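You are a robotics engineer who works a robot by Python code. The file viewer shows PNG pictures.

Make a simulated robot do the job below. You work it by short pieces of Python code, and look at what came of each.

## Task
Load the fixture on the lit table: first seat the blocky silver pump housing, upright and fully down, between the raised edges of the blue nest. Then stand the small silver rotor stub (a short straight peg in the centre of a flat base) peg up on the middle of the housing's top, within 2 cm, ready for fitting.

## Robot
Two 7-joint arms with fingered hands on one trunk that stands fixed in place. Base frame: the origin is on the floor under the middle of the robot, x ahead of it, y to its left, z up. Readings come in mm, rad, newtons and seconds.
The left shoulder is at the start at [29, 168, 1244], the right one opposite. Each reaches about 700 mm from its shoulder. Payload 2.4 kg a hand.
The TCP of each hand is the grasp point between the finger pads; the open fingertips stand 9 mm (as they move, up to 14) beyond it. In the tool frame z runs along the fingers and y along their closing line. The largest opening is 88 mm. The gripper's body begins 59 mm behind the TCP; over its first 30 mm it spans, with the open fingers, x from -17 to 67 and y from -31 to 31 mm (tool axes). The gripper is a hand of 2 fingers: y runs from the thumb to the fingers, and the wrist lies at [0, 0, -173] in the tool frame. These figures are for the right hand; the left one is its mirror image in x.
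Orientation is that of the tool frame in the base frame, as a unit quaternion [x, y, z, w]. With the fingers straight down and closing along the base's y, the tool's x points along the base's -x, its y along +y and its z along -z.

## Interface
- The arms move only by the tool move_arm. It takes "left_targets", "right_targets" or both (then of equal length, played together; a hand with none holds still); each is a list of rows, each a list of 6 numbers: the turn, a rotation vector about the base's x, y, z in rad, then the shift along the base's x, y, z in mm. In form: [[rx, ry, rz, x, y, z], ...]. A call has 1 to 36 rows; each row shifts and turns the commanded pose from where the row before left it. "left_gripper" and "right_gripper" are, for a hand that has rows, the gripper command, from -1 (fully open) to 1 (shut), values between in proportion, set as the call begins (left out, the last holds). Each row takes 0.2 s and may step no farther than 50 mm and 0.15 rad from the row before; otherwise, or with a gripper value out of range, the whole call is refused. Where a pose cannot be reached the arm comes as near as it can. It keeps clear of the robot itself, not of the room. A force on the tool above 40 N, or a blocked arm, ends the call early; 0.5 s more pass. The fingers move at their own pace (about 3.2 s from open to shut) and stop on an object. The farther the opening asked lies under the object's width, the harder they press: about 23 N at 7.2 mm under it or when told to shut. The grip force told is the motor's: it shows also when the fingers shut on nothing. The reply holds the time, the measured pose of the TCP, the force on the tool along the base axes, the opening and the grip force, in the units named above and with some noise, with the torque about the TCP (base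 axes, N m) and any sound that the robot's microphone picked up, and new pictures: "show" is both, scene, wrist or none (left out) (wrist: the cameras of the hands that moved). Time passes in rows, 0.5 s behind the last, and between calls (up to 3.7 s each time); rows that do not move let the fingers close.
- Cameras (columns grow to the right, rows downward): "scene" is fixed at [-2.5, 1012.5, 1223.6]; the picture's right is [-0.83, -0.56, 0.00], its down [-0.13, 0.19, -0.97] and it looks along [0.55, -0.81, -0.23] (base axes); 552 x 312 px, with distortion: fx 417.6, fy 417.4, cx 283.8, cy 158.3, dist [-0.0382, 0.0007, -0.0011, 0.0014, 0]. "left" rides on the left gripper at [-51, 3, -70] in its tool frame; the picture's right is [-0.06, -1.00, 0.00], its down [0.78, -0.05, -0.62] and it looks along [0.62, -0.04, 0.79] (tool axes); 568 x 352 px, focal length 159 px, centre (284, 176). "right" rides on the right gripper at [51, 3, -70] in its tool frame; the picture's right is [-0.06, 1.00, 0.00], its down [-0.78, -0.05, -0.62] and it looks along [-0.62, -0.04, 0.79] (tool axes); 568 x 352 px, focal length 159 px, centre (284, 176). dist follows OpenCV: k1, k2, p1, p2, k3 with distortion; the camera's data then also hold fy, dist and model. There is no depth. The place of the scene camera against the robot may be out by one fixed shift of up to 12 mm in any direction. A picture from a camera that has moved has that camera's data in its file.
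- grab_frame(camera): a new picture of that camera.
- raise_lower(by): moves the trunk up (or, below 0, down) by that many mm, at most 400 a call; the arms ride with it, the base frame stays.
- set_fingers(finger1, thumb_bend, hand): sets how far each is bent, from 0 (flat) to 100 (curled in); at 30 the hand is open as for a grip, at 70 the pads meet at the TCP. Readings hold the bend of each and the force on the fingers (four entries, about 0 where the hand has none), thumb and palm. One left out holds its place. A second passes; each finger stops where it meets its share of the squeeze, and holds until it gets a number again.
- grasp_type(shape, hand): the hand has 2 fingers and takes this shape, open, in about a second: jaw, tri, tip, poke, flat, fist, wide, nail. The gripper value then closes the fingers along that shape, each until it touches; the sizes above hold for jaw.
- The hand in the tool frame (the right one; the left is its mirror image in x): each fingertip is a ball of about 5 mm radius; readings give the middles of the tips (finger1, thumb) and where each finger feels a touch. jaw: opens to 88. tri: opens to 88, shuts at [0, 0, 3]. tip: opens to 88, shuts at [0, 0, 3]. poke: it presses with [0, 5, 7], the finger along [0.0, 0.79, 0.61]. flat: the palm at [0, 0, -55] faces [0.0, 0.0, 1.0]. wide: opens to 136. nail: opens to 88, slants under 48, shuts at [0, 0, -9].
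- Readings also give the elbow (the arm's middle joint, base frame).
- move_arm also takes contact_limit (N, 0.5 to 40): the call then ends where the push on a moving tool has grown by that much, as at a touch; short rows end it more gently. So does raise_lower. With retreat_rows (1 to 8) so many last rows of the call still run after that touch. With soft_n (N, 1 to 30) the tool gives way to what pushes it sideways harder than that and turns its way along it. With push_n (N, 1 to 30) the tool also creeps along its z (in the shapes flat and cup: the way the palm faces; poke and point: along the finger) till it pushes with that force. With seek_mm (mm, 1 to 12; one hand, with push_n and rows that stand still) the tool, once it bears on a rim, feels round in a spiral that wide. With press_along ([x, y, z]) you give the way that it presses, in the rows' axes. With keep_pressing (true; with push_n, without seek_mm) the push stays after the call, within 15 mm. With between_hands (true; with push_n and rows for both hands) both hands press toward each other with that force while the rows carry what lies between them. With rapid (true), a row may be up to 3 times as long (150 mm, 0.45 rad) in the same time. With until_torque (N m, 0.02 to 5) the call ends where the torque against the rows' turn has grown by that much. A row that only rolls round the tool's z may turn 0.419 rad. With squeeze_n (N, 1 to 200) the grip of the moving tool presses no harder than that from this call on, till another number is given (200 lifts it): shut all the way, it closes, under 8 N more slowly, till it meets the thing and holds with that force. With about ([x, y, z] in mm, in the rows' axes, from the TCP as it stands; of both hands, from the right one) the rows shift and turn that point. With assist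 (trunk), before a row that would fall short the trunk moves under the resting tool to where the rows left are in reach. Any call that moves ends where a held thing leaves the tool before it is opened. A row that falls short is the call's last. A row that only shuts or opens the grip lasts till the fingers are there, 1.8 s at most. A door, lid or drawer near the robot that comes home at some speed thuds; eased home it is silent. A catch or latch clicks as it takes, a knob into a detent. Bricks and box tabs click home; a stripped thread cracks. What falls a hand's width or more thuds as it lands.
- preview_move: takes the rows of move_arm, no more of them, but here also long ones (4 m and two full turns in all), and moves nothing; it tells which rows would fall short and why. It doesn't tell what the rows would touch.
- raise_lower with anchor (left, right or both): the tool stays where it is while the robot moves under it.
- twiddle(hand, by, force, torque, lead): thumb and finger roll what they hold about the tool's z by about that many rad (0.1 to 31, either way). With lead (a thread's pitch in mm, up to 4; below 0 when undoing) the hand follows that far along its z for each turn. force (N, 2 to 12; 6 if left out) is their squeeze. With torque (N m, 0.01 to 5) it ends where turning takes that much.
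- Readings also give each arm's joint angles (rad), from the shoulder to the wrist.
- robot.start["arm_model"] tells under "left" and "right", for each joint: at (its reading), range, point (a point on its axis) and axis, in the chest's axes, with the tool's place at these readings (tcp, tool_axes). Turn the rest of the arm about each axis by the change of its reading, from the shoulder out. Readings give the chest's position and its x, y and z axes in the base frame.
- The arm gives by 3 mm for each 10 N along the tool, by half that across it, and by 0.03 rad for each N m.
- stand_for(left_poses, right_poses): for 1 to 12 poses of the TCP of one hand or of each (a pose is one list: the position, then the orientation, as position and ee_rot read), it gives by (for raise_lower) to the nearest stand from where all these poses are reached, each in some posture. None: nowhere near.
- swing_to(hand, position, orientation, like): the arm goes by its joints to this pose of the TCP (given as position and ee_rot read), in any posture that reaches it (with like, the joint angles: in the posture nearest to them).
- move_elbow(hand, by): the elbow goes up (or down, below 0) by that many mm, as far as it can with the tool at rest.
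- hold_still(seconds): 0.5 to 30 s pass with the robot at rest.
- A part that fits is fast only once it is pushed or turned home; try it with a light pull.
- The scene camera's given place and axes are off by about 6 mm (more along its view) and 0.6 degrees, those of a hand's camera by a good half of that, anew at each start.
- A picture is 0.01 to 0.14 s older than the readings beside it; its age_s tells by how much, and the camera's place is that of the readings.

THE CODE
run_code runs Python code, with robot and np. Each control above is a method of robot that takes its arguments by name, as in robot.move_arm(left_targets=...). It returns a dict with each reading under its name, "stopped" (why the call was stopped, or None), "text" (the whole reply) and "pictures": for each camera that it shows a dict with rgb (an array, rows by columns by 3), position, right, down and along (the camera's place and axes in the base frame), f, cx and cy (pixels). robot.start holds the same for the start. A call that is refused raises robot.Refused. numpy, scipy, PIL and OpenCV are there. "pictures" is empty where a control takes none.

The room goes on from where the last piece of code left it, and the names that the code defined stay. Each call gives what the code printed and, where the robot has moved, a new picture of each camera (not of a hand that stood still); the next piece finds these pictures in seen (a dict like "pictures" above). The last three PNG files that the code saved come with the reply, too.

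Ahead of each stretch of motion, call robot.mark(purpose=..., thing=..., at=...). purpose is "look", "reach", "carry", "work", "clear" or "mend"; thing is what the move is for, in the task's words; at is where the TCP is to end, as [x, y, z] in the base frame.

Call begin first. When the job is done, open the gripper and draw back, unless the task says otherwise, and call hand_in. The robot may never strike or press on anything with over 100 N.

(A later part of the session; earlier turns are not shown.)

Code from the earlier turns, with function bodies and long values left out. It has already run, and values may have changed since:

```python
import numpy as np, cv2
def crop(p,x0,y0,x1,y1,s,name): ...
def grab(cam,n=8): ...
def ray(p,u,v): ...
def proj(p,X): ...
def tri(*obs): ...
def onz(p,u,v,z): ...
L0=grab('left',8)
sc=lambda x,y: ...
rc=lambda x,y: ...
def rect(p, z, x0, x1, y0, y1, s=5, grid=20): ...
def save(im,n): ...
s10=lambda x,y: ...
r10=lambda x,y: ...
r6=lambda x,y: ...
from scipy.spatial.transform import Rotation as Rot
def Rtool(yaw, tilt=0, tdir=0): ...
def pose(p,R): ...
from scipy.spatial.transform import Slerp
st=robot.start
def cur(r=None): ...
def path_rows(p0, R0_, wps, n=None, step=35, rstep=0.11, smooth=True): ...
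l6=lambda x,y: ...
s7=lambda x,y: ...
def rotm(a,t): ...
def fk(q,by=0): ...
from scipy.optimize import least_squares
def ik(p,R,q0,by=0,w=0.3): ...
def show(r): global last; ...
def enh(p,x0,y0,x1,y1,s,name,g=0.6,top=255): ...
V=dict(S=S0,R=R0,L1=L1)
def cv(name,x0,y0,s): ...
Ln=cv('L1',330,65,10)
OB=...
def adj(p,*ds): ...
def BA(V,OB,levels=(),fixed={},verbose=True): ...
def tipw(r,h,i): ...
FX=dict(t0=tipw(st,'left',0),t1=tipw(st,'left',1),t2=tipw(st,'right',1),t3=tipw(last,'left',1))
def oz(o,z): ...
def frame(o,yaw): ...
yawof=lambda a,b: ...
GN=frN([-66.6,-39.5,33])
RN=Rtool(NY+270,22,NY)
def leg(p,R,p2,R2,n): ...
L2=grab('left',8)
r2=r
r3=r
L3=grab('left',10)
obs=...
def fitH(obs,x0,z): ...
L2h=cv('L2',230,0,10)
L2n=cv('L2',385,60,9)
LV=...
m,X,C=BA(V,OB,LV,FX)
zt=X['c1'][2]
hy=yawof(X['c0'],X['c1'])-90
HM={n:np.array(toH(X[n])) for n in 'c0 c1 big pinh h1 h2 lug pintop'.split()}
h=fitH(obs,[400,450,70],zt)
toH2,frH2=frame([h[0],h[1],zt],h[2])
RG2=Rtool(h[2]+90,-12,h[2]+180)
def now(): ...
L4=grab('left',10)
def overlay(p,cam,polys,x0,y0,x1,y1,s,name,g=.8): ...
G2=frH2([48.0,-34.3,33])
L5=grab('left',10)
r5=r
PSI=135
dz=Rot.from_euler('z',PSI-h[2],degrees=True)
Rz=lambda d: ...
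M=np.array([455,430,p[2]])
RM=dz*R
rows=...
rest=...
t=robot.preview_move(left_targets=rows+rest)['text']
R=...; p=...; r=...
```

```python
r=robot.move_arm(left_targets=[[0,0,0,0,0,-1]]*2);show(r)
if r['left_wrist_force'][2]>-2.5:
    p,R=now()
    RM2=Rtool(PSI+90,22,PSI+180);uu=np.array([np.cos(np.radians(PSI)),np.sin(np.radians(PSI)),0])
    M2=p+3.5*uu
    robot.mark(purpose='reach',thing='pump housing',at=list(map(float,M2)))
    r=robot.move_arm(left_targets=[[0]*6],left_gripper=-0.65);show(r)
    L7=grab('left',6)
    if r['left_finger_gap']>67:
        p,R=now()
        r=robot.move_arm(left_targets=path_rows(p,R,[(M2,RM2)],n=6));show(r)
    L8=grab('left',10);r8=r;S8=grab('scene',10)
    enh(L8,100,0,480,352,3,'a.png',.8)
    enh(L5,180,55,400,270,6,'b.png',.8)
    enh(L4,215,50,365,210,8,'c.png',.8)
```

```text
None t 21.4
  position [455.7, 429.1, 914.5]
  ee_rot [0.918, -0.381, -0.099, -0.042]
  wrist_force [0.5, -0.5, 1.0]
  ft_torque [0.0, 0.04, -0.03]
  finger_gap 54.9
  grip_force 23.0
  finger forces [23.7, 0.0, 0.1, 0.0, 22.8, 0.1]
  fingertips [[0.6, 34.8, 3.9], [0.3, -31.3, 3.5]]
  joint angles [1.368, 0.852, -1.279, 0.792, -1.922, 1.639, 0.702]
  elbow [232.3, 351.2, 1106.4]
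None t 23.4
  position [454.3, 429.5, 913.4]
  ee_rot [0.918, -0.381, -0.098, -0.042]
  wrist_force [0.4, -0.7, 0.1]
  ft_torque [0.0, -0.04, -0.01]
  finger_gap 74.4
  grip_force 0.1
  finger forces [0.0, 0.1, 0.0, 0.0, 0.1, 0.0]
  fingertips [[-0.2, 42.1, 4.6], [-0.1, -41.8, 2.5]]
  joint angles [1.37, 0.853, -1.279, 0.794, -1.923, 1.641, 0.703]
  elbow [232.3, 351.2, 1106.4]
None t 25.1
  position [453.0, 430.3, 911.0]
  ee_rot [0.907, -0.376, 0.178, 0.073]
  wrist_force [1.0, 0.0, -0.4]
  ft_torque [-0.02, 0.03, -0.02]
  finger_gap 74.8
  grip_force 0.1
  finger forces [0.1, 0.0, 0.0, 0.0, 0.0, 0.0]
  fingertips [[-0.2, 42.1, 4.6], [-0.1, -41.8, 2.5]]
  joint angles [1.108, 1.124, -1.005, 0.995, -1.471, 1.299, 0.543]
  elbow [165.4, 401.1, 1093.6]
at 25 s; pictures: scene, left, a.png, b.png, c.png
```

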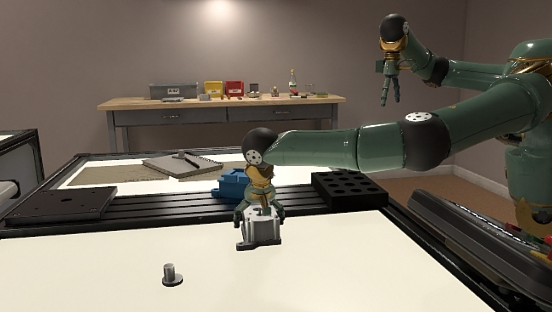

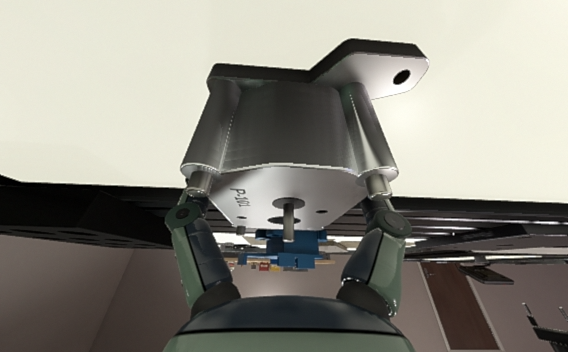

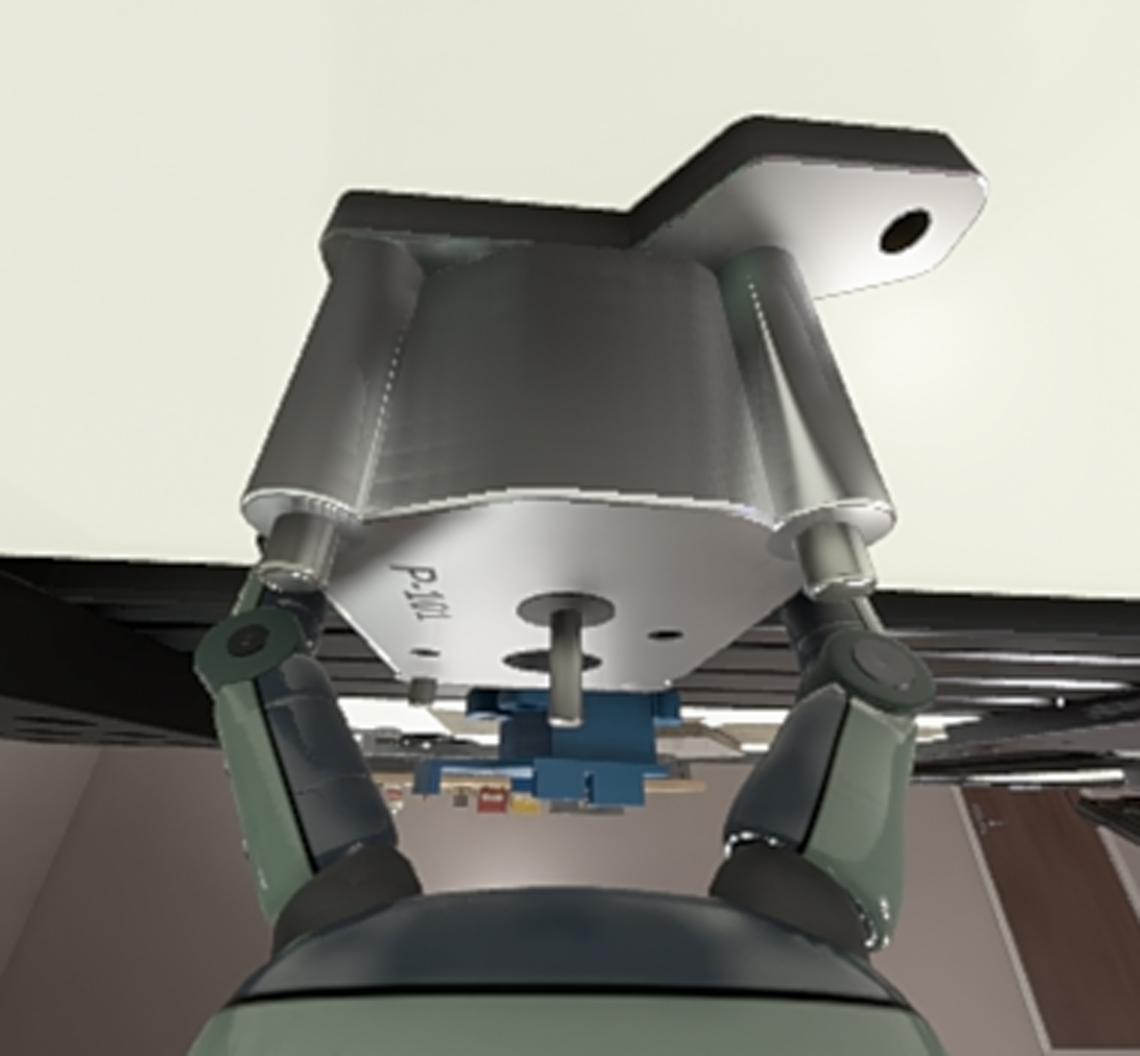

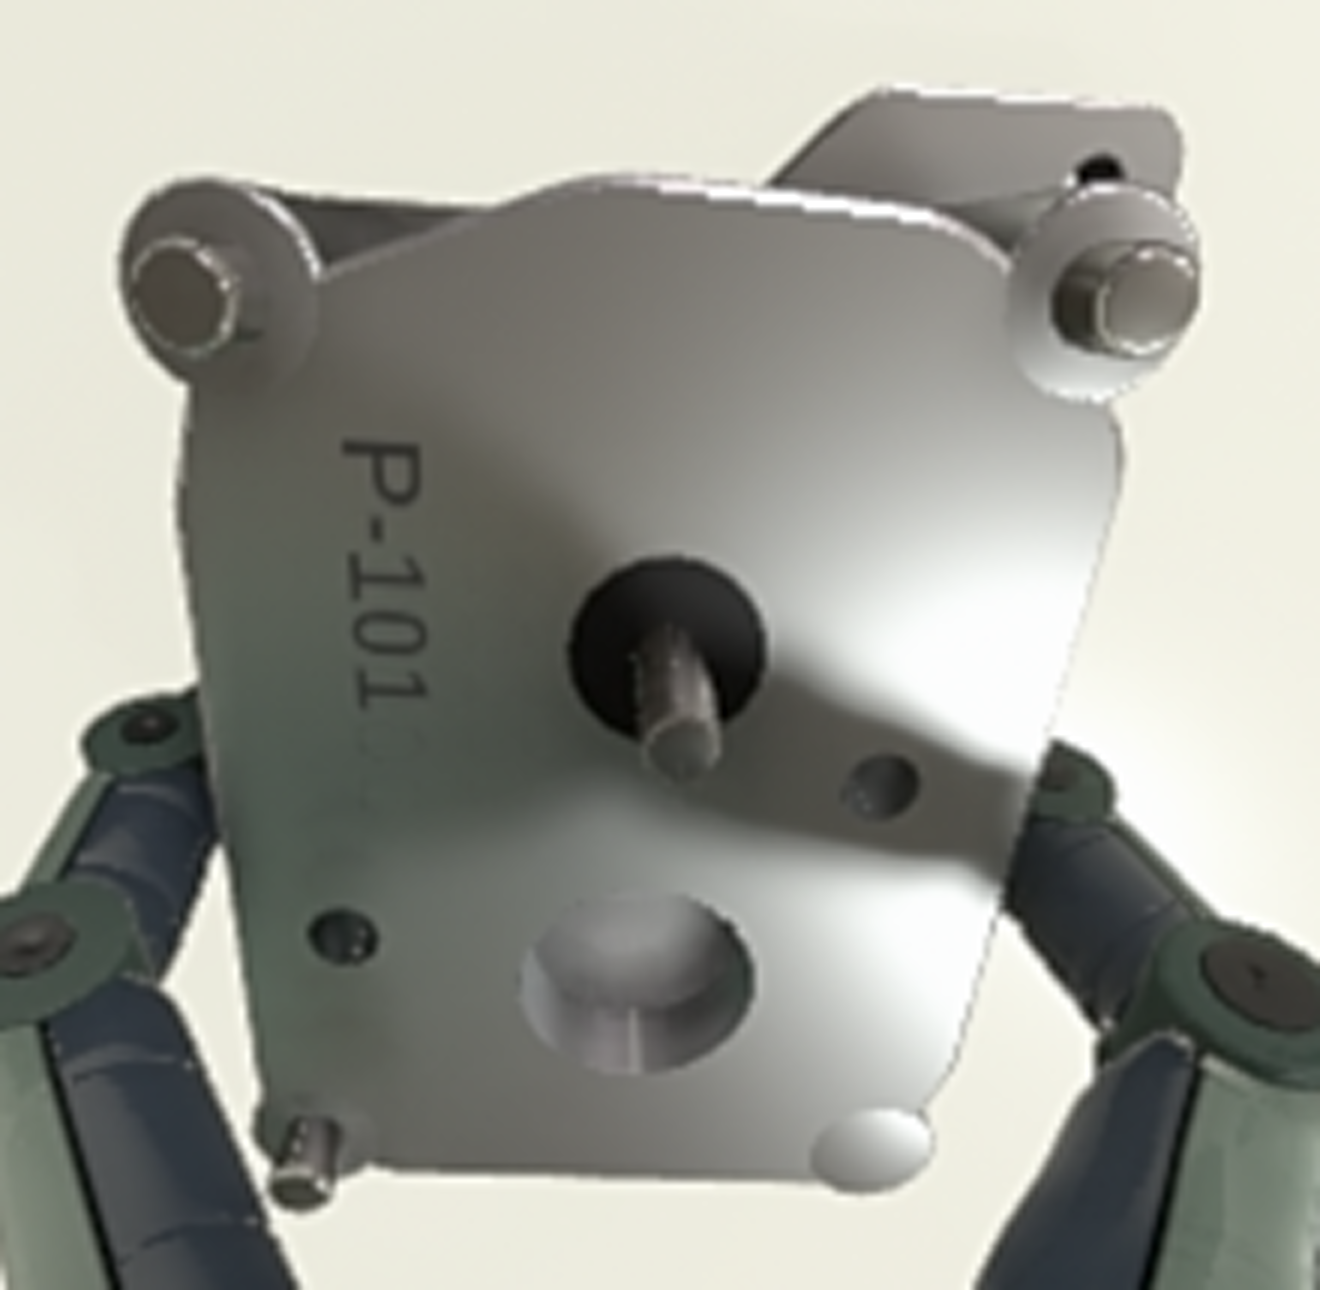

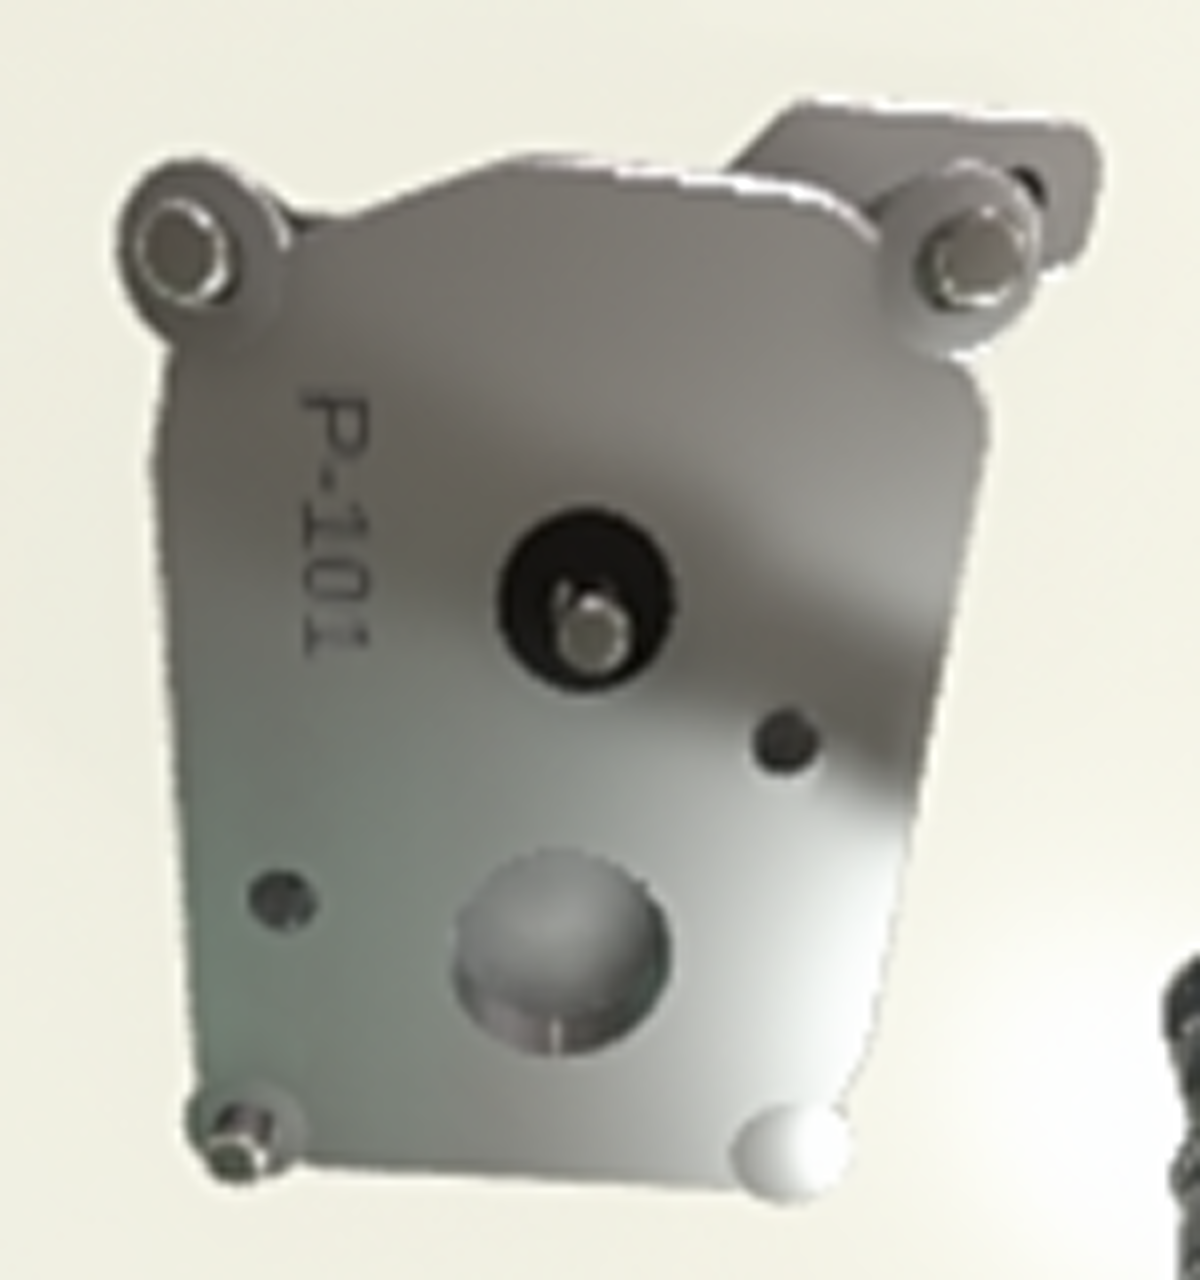

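```python
V.update(L4=L4,L5=L5,L8=L8)
L4h=cv('L4',215,50,8);L5h=cv('L5',180,55,6);L8h=cv('L8',100,0,3)
HO={ # name: list of (pose key, obs)
 n:[('A',o) for o in OB[n]] for n in 'big pinh h1 h2 lug pintop c0 c1'.split()}
for n,o in obs.items():
    if n in HO: HO[n].append(('B',o))
def add(k,d):
    for n,o in d.items(): HO.setdefault(n,[]).append((k,o))
add('A',dict(sL=L2h(220,85),sR=L2h(945,90),sB=L2h(298,975,.5),disc=L2h(753,977)))
add('B',dict(big=L4h(561,956),pinh=L4h(587,602),h1=L4h(283,901),h2=L4h(786,742),pintop=L4h(593,632),sL=L4h(181,250),sR=L4h(982,257),sB=L4h(238,1158),disc=L4h(792,1153)))
add('B2',dict(big=L5h(636,992),pinh=L5h(667,658),h1=L5h(343,937),h2=L5h(882,788),pintop=L5h(683,750),sL=L5h(184,296),sR=L5h(1147,300),sB=L5h(301,1190),disc=L5h(873,1151),lug=L5h(1100,175,.7)))
add('C',dict(big=L8h(552,661),pinh=L8h(565,611),h1=L8h(425,653),h2=L8h(665,635),pintop=L8h(566,722),sL=L8h(291,577),sR=L8h(843,587),lug=L8h(904,232),sB=L8h(421,703)))
NO={n:o for n,o in OB.items() if n not in HO}
def BA2():
    vs=list(V);nn=list(NO);hn=list(HO);pk=['A','B','B2','C']
    P0_=np.array([[*X['c1'][:2],hy],h,h,[465,370,135]])
    H0=dict(HM);H0.update(sL=[82,-7,57],sR=[85,-60,57],sB=[12,-7,57],disc=[12,-60,51])
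    x0=np.r_[np.zeros(6+6*len(vs)),np.ravel([X[n] for n in nn]),np.ravel([H0[n] for n in hn]),P0_.ravel(),zt]
    def un(x):
        i=6+6*len(vs);m=x[:6];D=x[6:i].reshape(-1,6)
        XN=dict(zip(nn,x[i:i+3*len(nn)].reshape(-1,3)));i+=3*len(nn)
        XH=dict(zip(hn,x[i:i+3*len(hn)].reshape(-1,3)));i+=3*len(hn)
        PP=dict(zip(pk,x[i:-1].reshape(-1,3)))
        return m,D,XN,XH,PP,x[-1],{v:(adj(V[v],m,D[j]) if v[0]=='L' else adj(V[v],D[j])) for j,v in enumerate(vs)}
    def f(x):
        m,D,XN,XH,PP,z,Cc=un(x);res=[m/np.array([2,2,2,.3,.3,.3])]
        for i,v in enumerate(vs): res.append(D[i]/np.array({'S':[7,7,8,.5,.5,.5],'R':[2,2,2,.35,.35,.35],'L':[.6,.6,.6,.12,.12,.12]}[v[0]]))
        A={**XN,**XH}
        for lv in LV:
            zz=np.array([A[n][2] for n in lv]);res.append((zz-zz.mean())/.15)
        res.append(XH['c1']*20);res.append([(XH['big'][1]-XH['pinh'][1])*3,XH['c0'][0]*5])
        for n in FX: res.append(XN[n]-FX[n])
        for n in nn:
            for v,u,w_,wt in NO[n]: res.append((proj(Cc[v],XN[n])[0]-[u,w_])*wt/.35)
        F={k:frame([PP[k][0],PP[k][1],z],PP[k][2])[1] for k in pk}
        for n in hn:
            for k,(v,u,w_,wt) in HO[n]: res.append((proj(Cc[v],F[k](XH[n]))[0]-[u,w_])*wt/.35)
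        return np.concatenate(res)
    r=least_squares(f,x0,max_nfev=30);print('rms',np.sqrt(np.mean(r.fun**2)),np.abs(r.fun).max())
    return un(r.x)
m,D,XN,XH,PP,zt,C=BA2()
print('mount',m.round(2),'zt',zt);print(D.round(2))
for d in (XH,PP): print({k:v.round(1).tolist() for k,v in d.items()})
toC,frC=frame([*PP['C'][:2],zt],PP['C'][2])
print('tcp in housing',toC(now()[0]),'tips',toC(tipw(r8,'left',0)),toC(tipw(r8,'left',1)))
toB=frame([*PP['B2'][:2],zt],PP['B2'][2])[0];print('first grip',toB(tipw(r5,'left',0)),toB(tipw(r5,'left',1)))
for o in (L8h(345,190),L8h(360,189),L8h(627,210),L8h(752,115),L8h(945,132)): print(toC(oz(o,zt)))
ny=yawof(XN['Fnl'],XN['Ffl']);toN,frN=frame(XN['Ffl'],ny);print(ny,XN['Ffl'])
print({k:toN(v).tolist() for k,v in XN.items() if k[0]!='t'})
```

```text
rms 0.5530270053878227 2.53779165438786
mount [-0.04 -1.61 -1.14 -0.17 -0.15  0.16] zt 882.8744232336676
[[ 2.24  6.08 -0.45 -0.45 -0.07  0.42]
 [ 0.19 -0.39  0.83  0.05 -0.07 -0.09]
 [-0.11 -0.19 -0.04  0.1  -0.01  0.03]
 [ 0.14  0.31 -0.07 -0.07  0.02  0.01]
 [-0.03  0.36 -0.68 -0.   -0.   -0.01]
 [-0.01 -0.23  0.46 -0.03 -0.05 -0.02]
 [ 0.01 -0.4   0.22 -0.02  0.01  0.03]]
{'big': [32.4, -35.1, 50.8], 'pinh': [61.9, -35.2, 50.9], 'h1': [36.4, -11.4, 50.8], 'h2': [52.2, -52.0, 50.7], 'lug': [95.0, -74.5, 11.2], 'pintop': [62.3, -35.3, 65.4], 'c0': [0.0, -65.8, 0.0], 'c1': [-0.0, -0.0, 0.0], 'sL': [83.0, -7.7, 56.3], 'sR': [85.8, -59.1, 56.0], 'sB': [13.7, -7.6, 56.1], 'disc': [12.9, -58.3, 49.7]}
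{'A': [363.8, 382.8, 73.0], 'B': [399.2, 472.2, 67.3], 'B2': [400.1, 472.7, 67.2], 'C': [463.6, 369.1, 134.1]}
tcp in housing [ 51.3 -35.   28.1] tips [49.1  7.1 23.7] [ 51.1 -76.8  25.8]
first grip [50.2  1.9 29.4] [ 50.8 -65.3  29.5]
[88.8 -1.3  0. ]
[89.1 -3.4  0. ]
[ 89.2 -41.3   0. ]
[101.2 -54.4   0. ]
[101.3 -79.1   0. ]
16.86553076250286 [641.58085572 337.55050287 943.71358947]
{'Ffl': [0.0, 0.0, 0.0], 'Fnl': [-79.0, -0.0, -0.0], 'Bno': [-78.3, -0.5, 12.8], 'Bfo': [-53.3, -0.2, 12.8], 'Ano': [-48.1, -0.7, 14.1], 'Afo': [-17.6, -0.2, 14.0], 'Dni': [-51.8, -74.5, 10.1], 'Dfi': [-8.1, -73.7, 10.1], 'Eol': [-0.1, -22.3, 6.2], 'Eir': [-15.1, -70.0, 6.2], 'ear': [-77.9, -13.9, -26.6], 'Eor': [0.5, -68.5, 6.1], 'Fr1': [-65.1, -70.5, -0.1], 'Cil': [-109.6, -37.2, 11.6], 'Cor': [-113.1, -63.9, 11.6], 'Cilb': [-109.8, -37.3, -0.0], 'ear2': [11.6, -13.6, -26.9]}
at 25 s; pictures: none, as the robot has not moved
```

```python
d=uu*1.8+np.array([0,0,5.])
r=robot.move_arm(left_targets=[[0,0,-0.008,*map(float,d)]]+[[0]*6]*4,left_gripper=1);show(r)
L9=grab('left',10);r9=r
if r['left_grip_force']>20 and 50<r['left_finger_gap']<62:
    p,R=now()
    GN=frN([-70.5,-39,32]);RN=Rz(ny+180-PSI)*R
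    hov=frN([-95,-30,32+50])
    rows=path_rows(p,R,[(p+[2,-2,35],Rz(2)*R),(p+[30,-40,100],Rz(22)*R),(hov,RN)],n=18)
    t=robot.preview_move(left_targets=rows+path_rows(hov,RN,[(GN+[0,0,20],RN),(GN,RN)],n=6))['text'];print(t,hov,GN)
    if t.startswith('every'):
        robot.mark(purpose='carry',thing='pump housing',at=list(map(float,GN)))
        r=robot.move_arm(left_targets=rows);show(r)
        L10=grab('left',12);S10=grab('scene',12);r10=r
        enh(L9,100,0,480,352,3,'a.png',.8);enh(L10,100,0,480,352,3,'b.png',.8);enh(S10,190,110,310,210,10,'c.png',.7)
```

```text
None t 26.6
  position [452.8, 429.8, 916.2]
  ee_rot [0.905, -0.38, 0.176, 0.075]
  wrist_force [0.7, 0.0, -0.9]
  ft_torque [-0.11, 0.03, -0.07]
  finger_gap 56.7
  grip_force 22.7
  finger forces [22.6, 0.1, 0.1, 0.0, 22.9, 0.0]
  fingertips [[-0.6, 33.5, 4.0], [0.6, -31.6, 3.2]]
  joint angles [1.117, 1.127, -1.004, 0.995, -1.47, 1.314, 0.534]
  elbow [166.2, 401.4, 1095.5]
every row is in reach
left fingertips at the last pose, as now bent (base frame): [[596.0, 249.0, 973.0], [577.0, 313.0, 972.0]] [ 559.37076304  281.2788345  1025.71358947] [585.42811502 279.77403956 975.71358947]
None t 30.8
  position [556.8, 280.9, 1027.2]
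  ee_rot [0.972, 0.14, 0.188, -0.027]
  wrist_force [0.1, -0.1, -7.9]
  ft_torque [0.01, 0.03, -0.01]
  finger_gap 56.3
  grip_force 23.0
  finger forces [22.4, 0.0, 0.0, 0.0, 22.3, 0.0]
  fingertips [[-0.6, 33.5, 4.0], [0.1, -32.5, 2.8]]
  joint angles [1.477, 0.724, -1.103, 1.178, -2.066, 1.539, 2.215]
  elbow [255.8, 329.1, 1132.3]
at 31 s; pictures: scene, left, a.png, b.png, c.png
```

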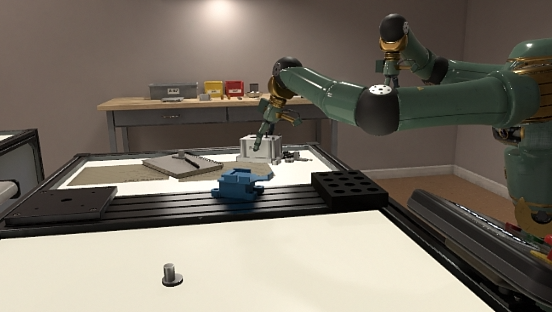

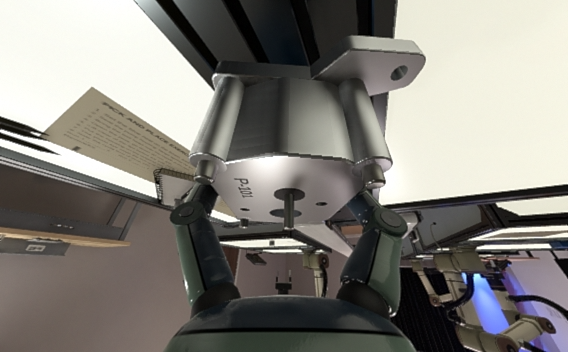

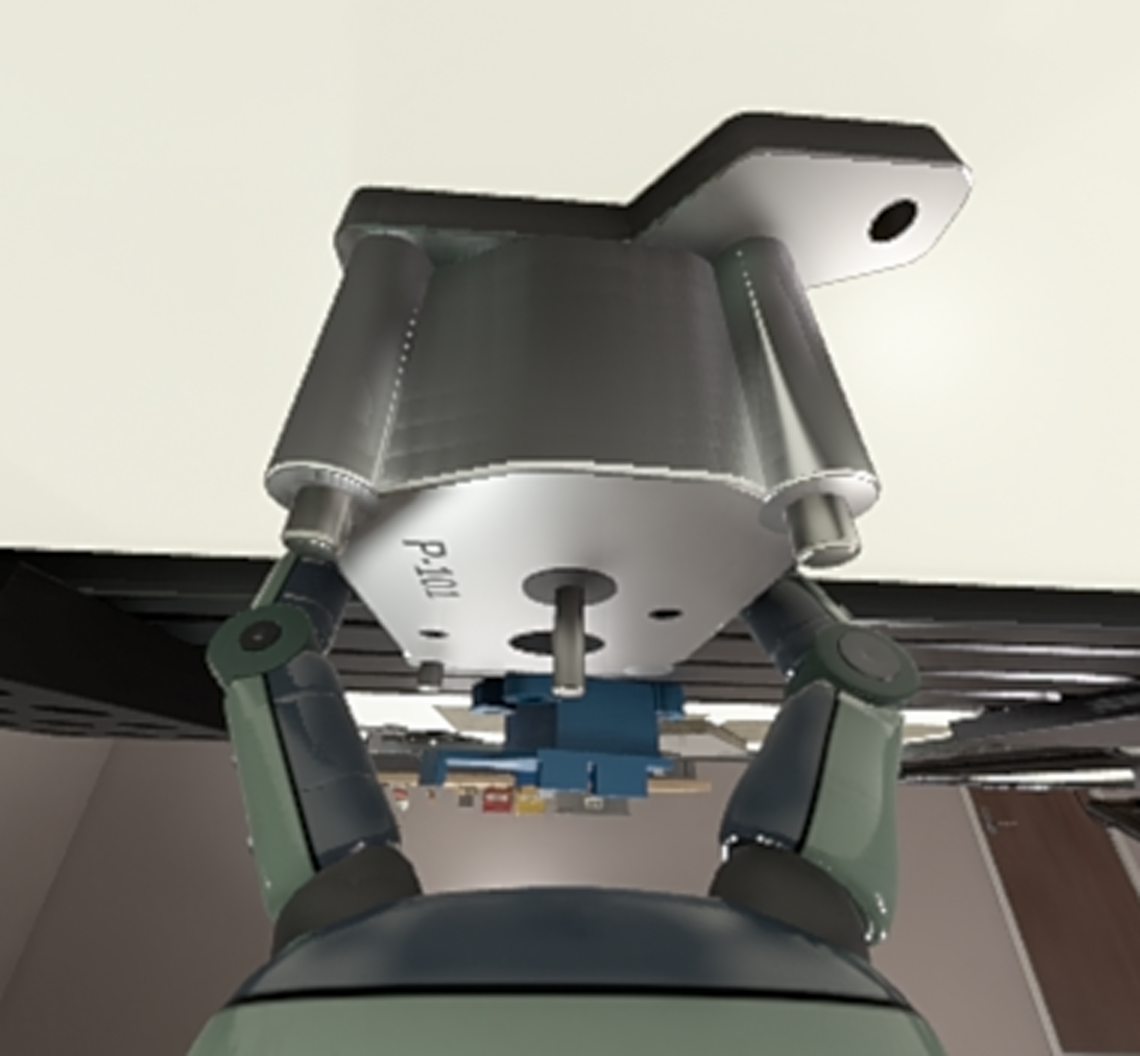

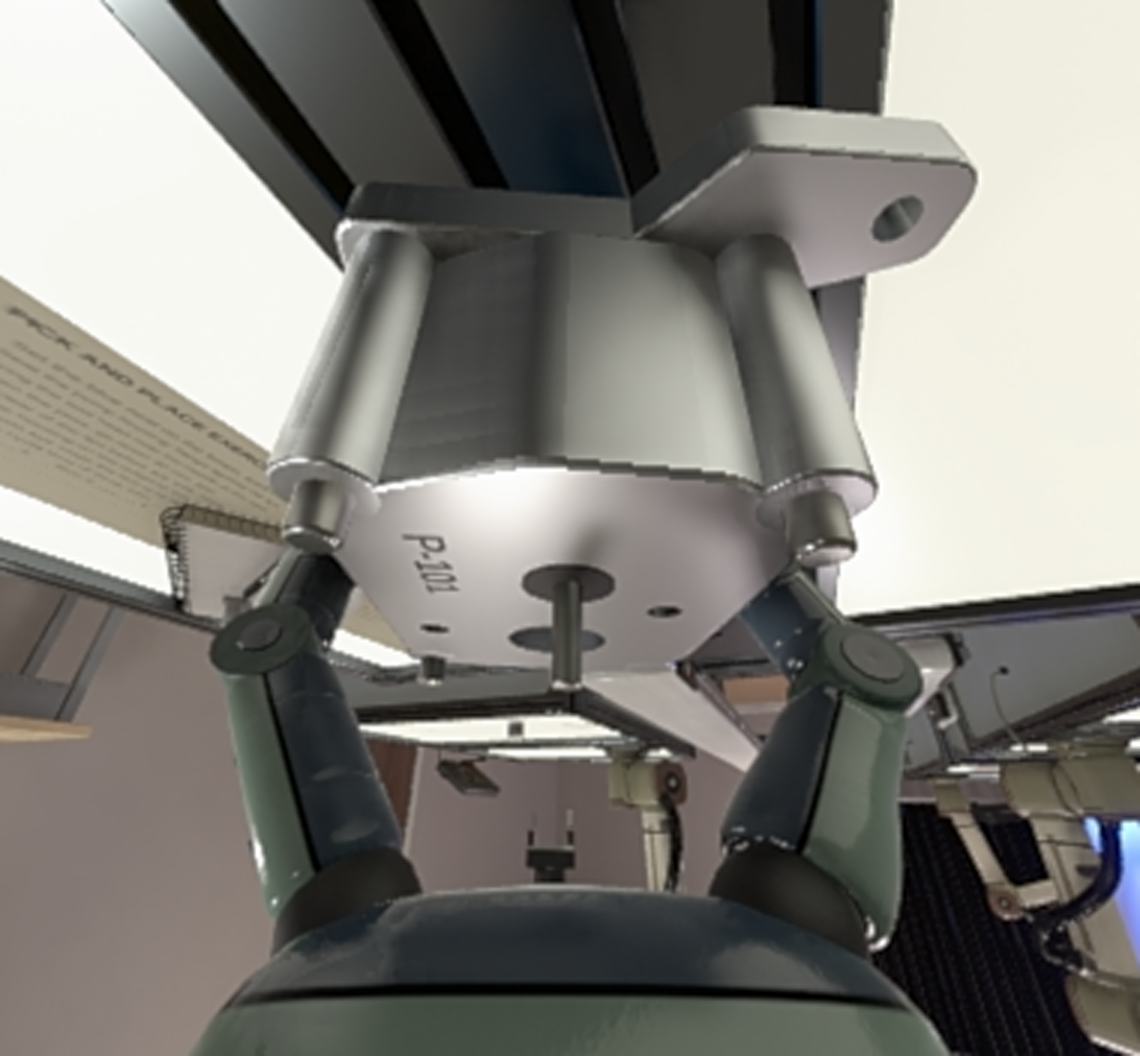

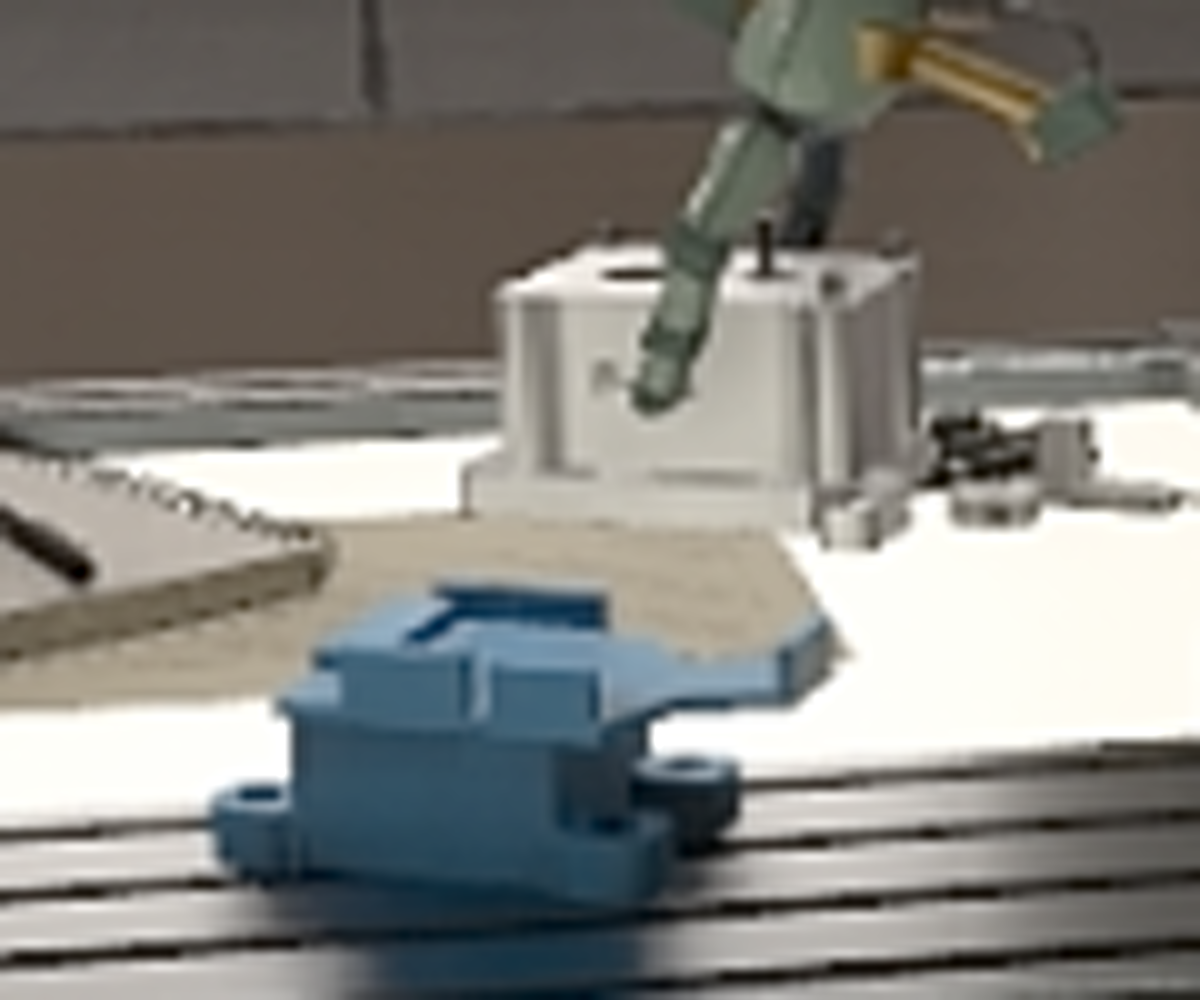

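```python
XH['c3']=toC(oz(L8h(627,210),zt))
C['L10']=adj(L10,m);L10h=cv('L10',100,0,3)
o10=dict(big=L10h(557,638),pinh=L10h(568,584),h1=L10h(434,629),h2=L10h(664,611),pintop=L10h(567,684),sL=L10h(311,540),sR=L10h(829,549),lug=L10h(897,218),sB=L10h(431,682),c3=L10h(630,199))
def pnp(obs,R0_,t0):
    def f(x):
        Rr=Rot.from_rotvec(x[:3])*R0_
        return np.concatenate([(proj(C[o[0]],Rr.apply(XH[n])+x[3:])[0]-o[1:3])*o[3] for n,o in obs.items()])
    r=least_squares(f,np.r_[0,0,0,t0]);print('pnp res',np.abs(r.fun).max().round(2));return Rot.from_rotvec(r.x[:3])*R0_,r.x[3:]
Rh_,th=pnp(o10,Rz(197),[615,265,995])
print(Rh_.as_euler('ZYX',degrees=True),toN(th))
def toolfromcam(p):
    # mean tool pose from the averaged camera data
    M=np.stack([p['right'],p['down'],p['along']],1);Rt=Rot.from_matrix(M@MC.T);return p['position']-Rt.apply(PC),Rt
Ms=[];Ps=[]
for pic,rr in ((L2,r2),(L3,r3),(L5,r5),(L8,r8),(L9,r9),(L10,r10),(L0,st)):
    pp,RR=cur(rr);Ms.append(RR.as_matrix().T@np.stack([pic['right'],pic['down'],pic['along']],1));Ps.append(RR.inv().apply(pic['position']-pp))
print(np.round(Ps,1));MC=Rot.from_matrix(Ms).mean().as_matrix();PC=np.mean(Ps,0)
p,R=toolfromcam(L10);print(p,now()[0])
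Rin=R.inv()*Rh_;tin=R.inv().apply(th-p)
print('tcp in housing',Rh_.inv().apply(p-th))
def tool_for(a,b,z,yaw):
    Rd=Rz(yaw+180);td=frN([a,b,z])-Rd.apply([44.6,-32.9,0])
    Rt=Rd*Rin.inv();return td-Rt.apply(tin),Rt
for n,o,z in (('Bni',Ln(297,625),XN['Bno'][2]),('Bfi',Ln(425,438),XN['Bno'][2]),('Ani',Ln(457,402),XN['Ano'][2]),('Eil top',Ln(698,283),XN['Eol'][2]),('Dbot n',Ln(810,825),XN['Ffl'][2]),('Dbot n2',L2n(512,822),XN['Ffl'][2]),('Dbot f2',L2n(905,765),XN['Ffl'][2])): print(n,toN(oz(o,z)))
print(tool_for(-62.5,-39.9,20,17.0)[0])
```

```text
pnp res 0.79
[-163.60846941   -0.52672683   -0.43936485] [-46.8 -63.4  48.9]
[[-50.9   3.1 -68.8]
 [-51.    5.  -71.6]
 [-50.    2.5 -69.8]
 [-49.5   4.  -71. ]
 [-52.4   4.5 -70.2]
 [-50.8   3.5 -69.9]
 [-50.6   1.5 -69.2]]
[ 556.84155471  280.77336971 1026.91392285] [ 556.8  280.9 1027.2]
tcp in housing [ 51.38012984 -33.48213016  33.54842669]
Bni [-78.1  -5.6  12.8]
Bfi [-53.   -4.8  12.8]
Ani [-48.6  -4.9  14.1]
Eil top [-15.5 -21.7   6.2]
Dbot n [-52.7 -75.8  -0. ]
Dbot n2 [-52.5 -72.3  -0. ]
Dbot f2 [ -3.2 -83.7  -0. ]
[586.69106647 279.80813798 997.26201616]
at 31 s; pictures: none, as the robot has not moved
```

```python
pt,Rt=tool_for(-62.5,-39.8,20,17.0)
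r=robot.move_arm(left_targets=path_rows(p,R,[((p+pt)/2+[4,0,5],Slerp([0,1],Rot.concatenate([R,Rt]))(.6)),(pt,Rt)],n=6));show(r)
L11=grab('left',16);S11=grab('scene',16);C['L11']=adj(L11,m);r11=r
p,R=toolfromcam(L11);print(p,pt,(Rt*R.inv()).as_rotvec(degrees=True))
def box(a0,a1,b0,b1,z): return frN([[a0,b0,z],[a1,b0,z],[a1,b1,z],[a0,b1,z],[a0,b0,z]])
NEST=[(box(-113.3,-109.6,-37.2,-63.9,11.6),(255,0,0)),(box(-78.3,-53.2,-.4,-5.1,12.8),(255,0,0)),(box(-48.2,-17.6,-.4,-5.1,14),(255,0,0)),(box(-52,-8,-74.5,-78,10),(255,0,0)),(box(-15.3,0,-22,-69.5,6.2),(255,0,0))]
FL=np.array([[0,0,0],[89.2,0,0],[89.2,-41.3,0],[101.2,-54.4,0],[101.2,-80,0],[90,-81,0],[84,-65.8,0],[0,-65.8,0],[0,0,0]])
def hw(P,p,R): return R.apply(Rin.apply(P)+tin)+p
overlay(L11,C['L11'],NEST+[(hw(FL,p,R),(0,255,0))],180,0,440,150,6,'a.png')
overlay(S11,C['S'],NEST+[(hw(FL,p,R),(0,255,0))],200,130,290,210,14,'b.png')
```

```text
None t 32.5
  position [588.8, 282.7, 995.0]
  ee_rot [0.969, 0.147, 0.194, -0.027]
  wrist_force [-0.6, 0.0, -7.7]
  ft_torque [-0.01, 0.01, 0.0]
  finger_gap 56.3
  grip_force 22.6
  finger forces [22.3, 0.0, 0.0, 0.1, 22.3, 0.0]
  fingertips [[-0.6, 33.5, 4.0], [0.1, -32.5, 2.8]]
  joint angles [1.466, 0.599, -1.124, 0.916, -2.107, 1.408, 2.126]
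  elbow [271.8, 299.2, 1120.9]
[586.86129014 281.95946718 994.97080476] [586.66205382 279.90383681 997.26201616] [-0.16291414  0.19522656 -0.1925857 ]
at 32 s; pictures: scene, left, a.png, b.png
```

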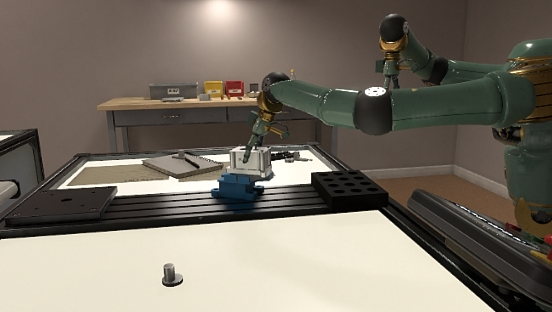

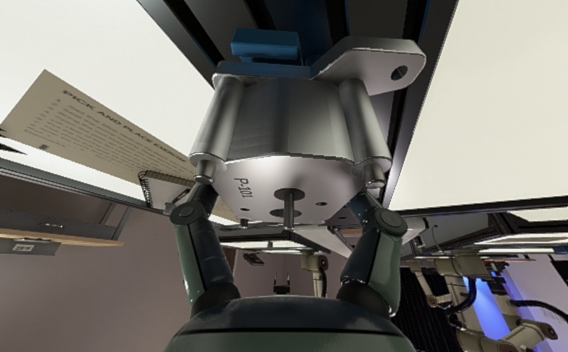

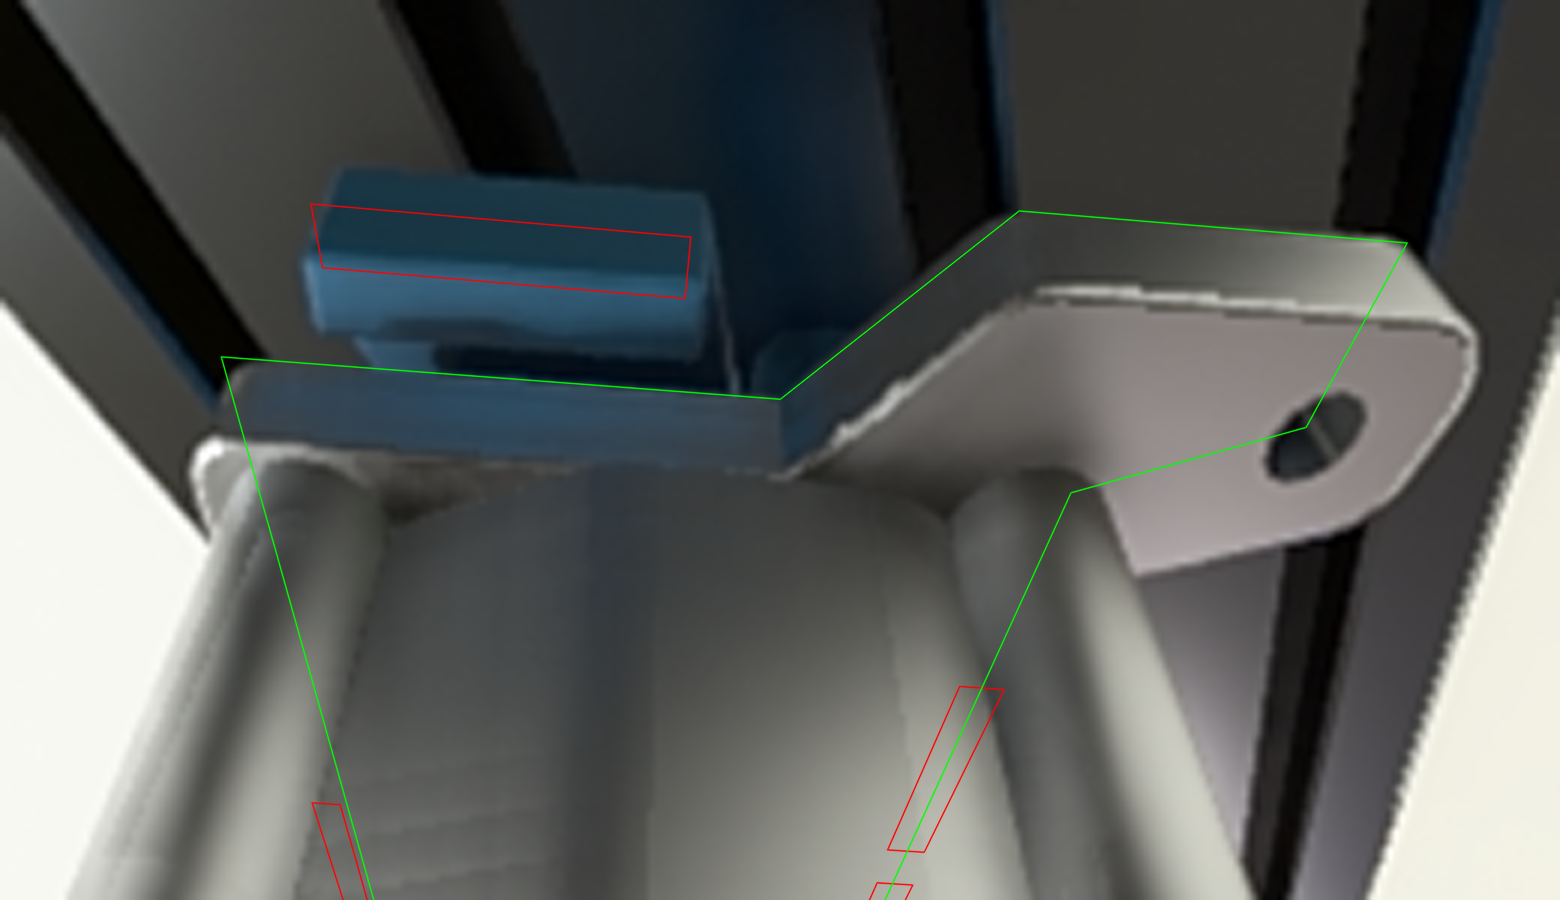

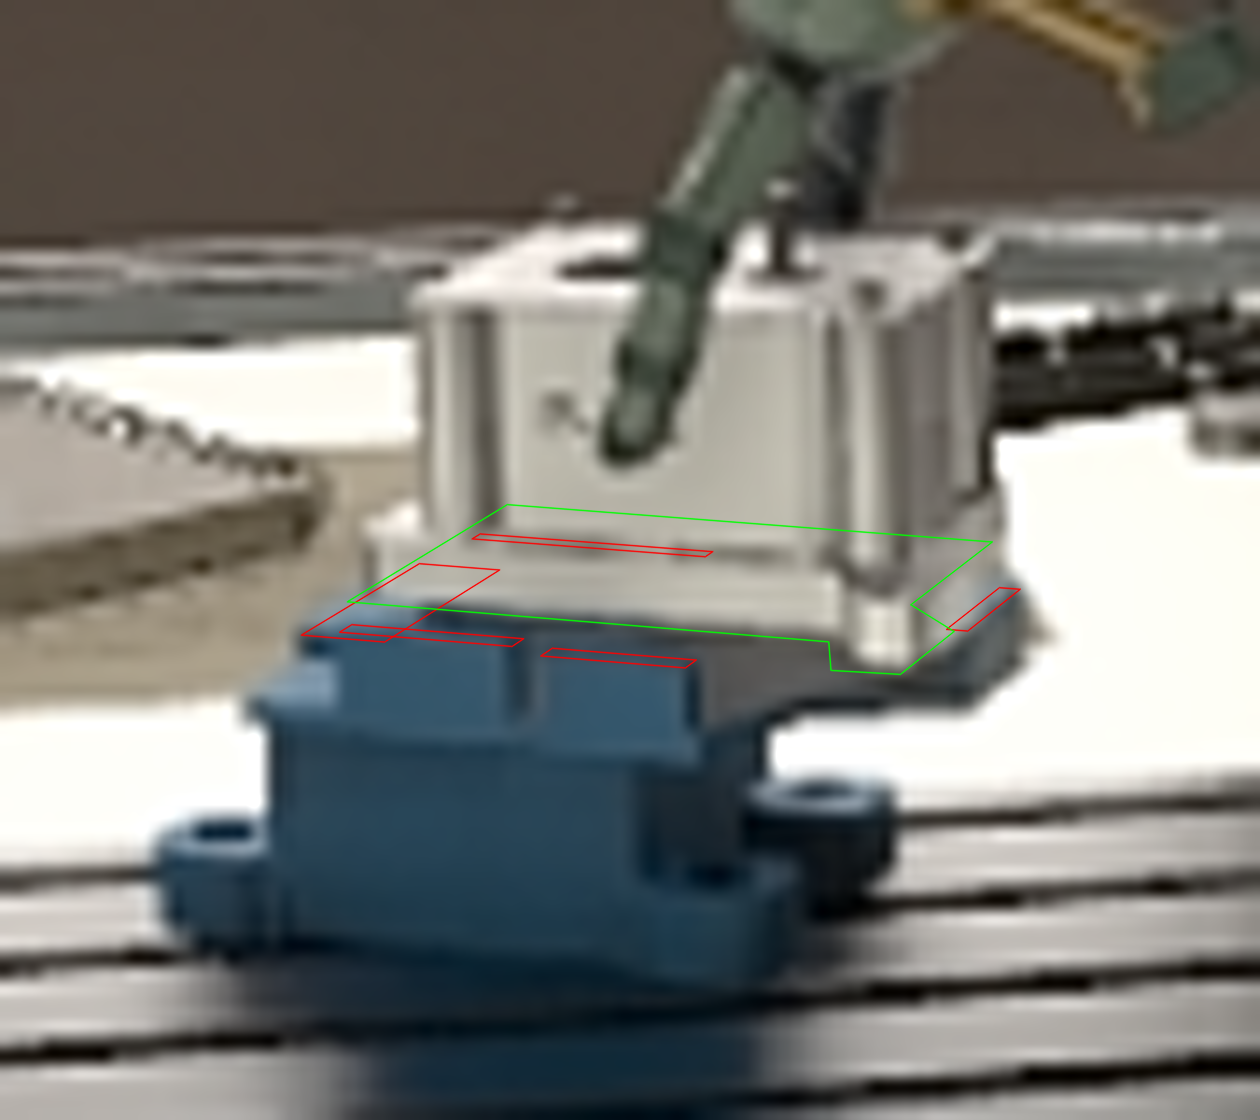

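```python
enh(L11,210,15,330,90,12,'a.png',.6,200)
enh(S11,210,138,280,190,20,'b.png',.7,255)
enh(L9,228,218,335,275,14,'c.png',.7,220)
```

```text
at 32 s; pictures: a.png, b.png, c.png
```

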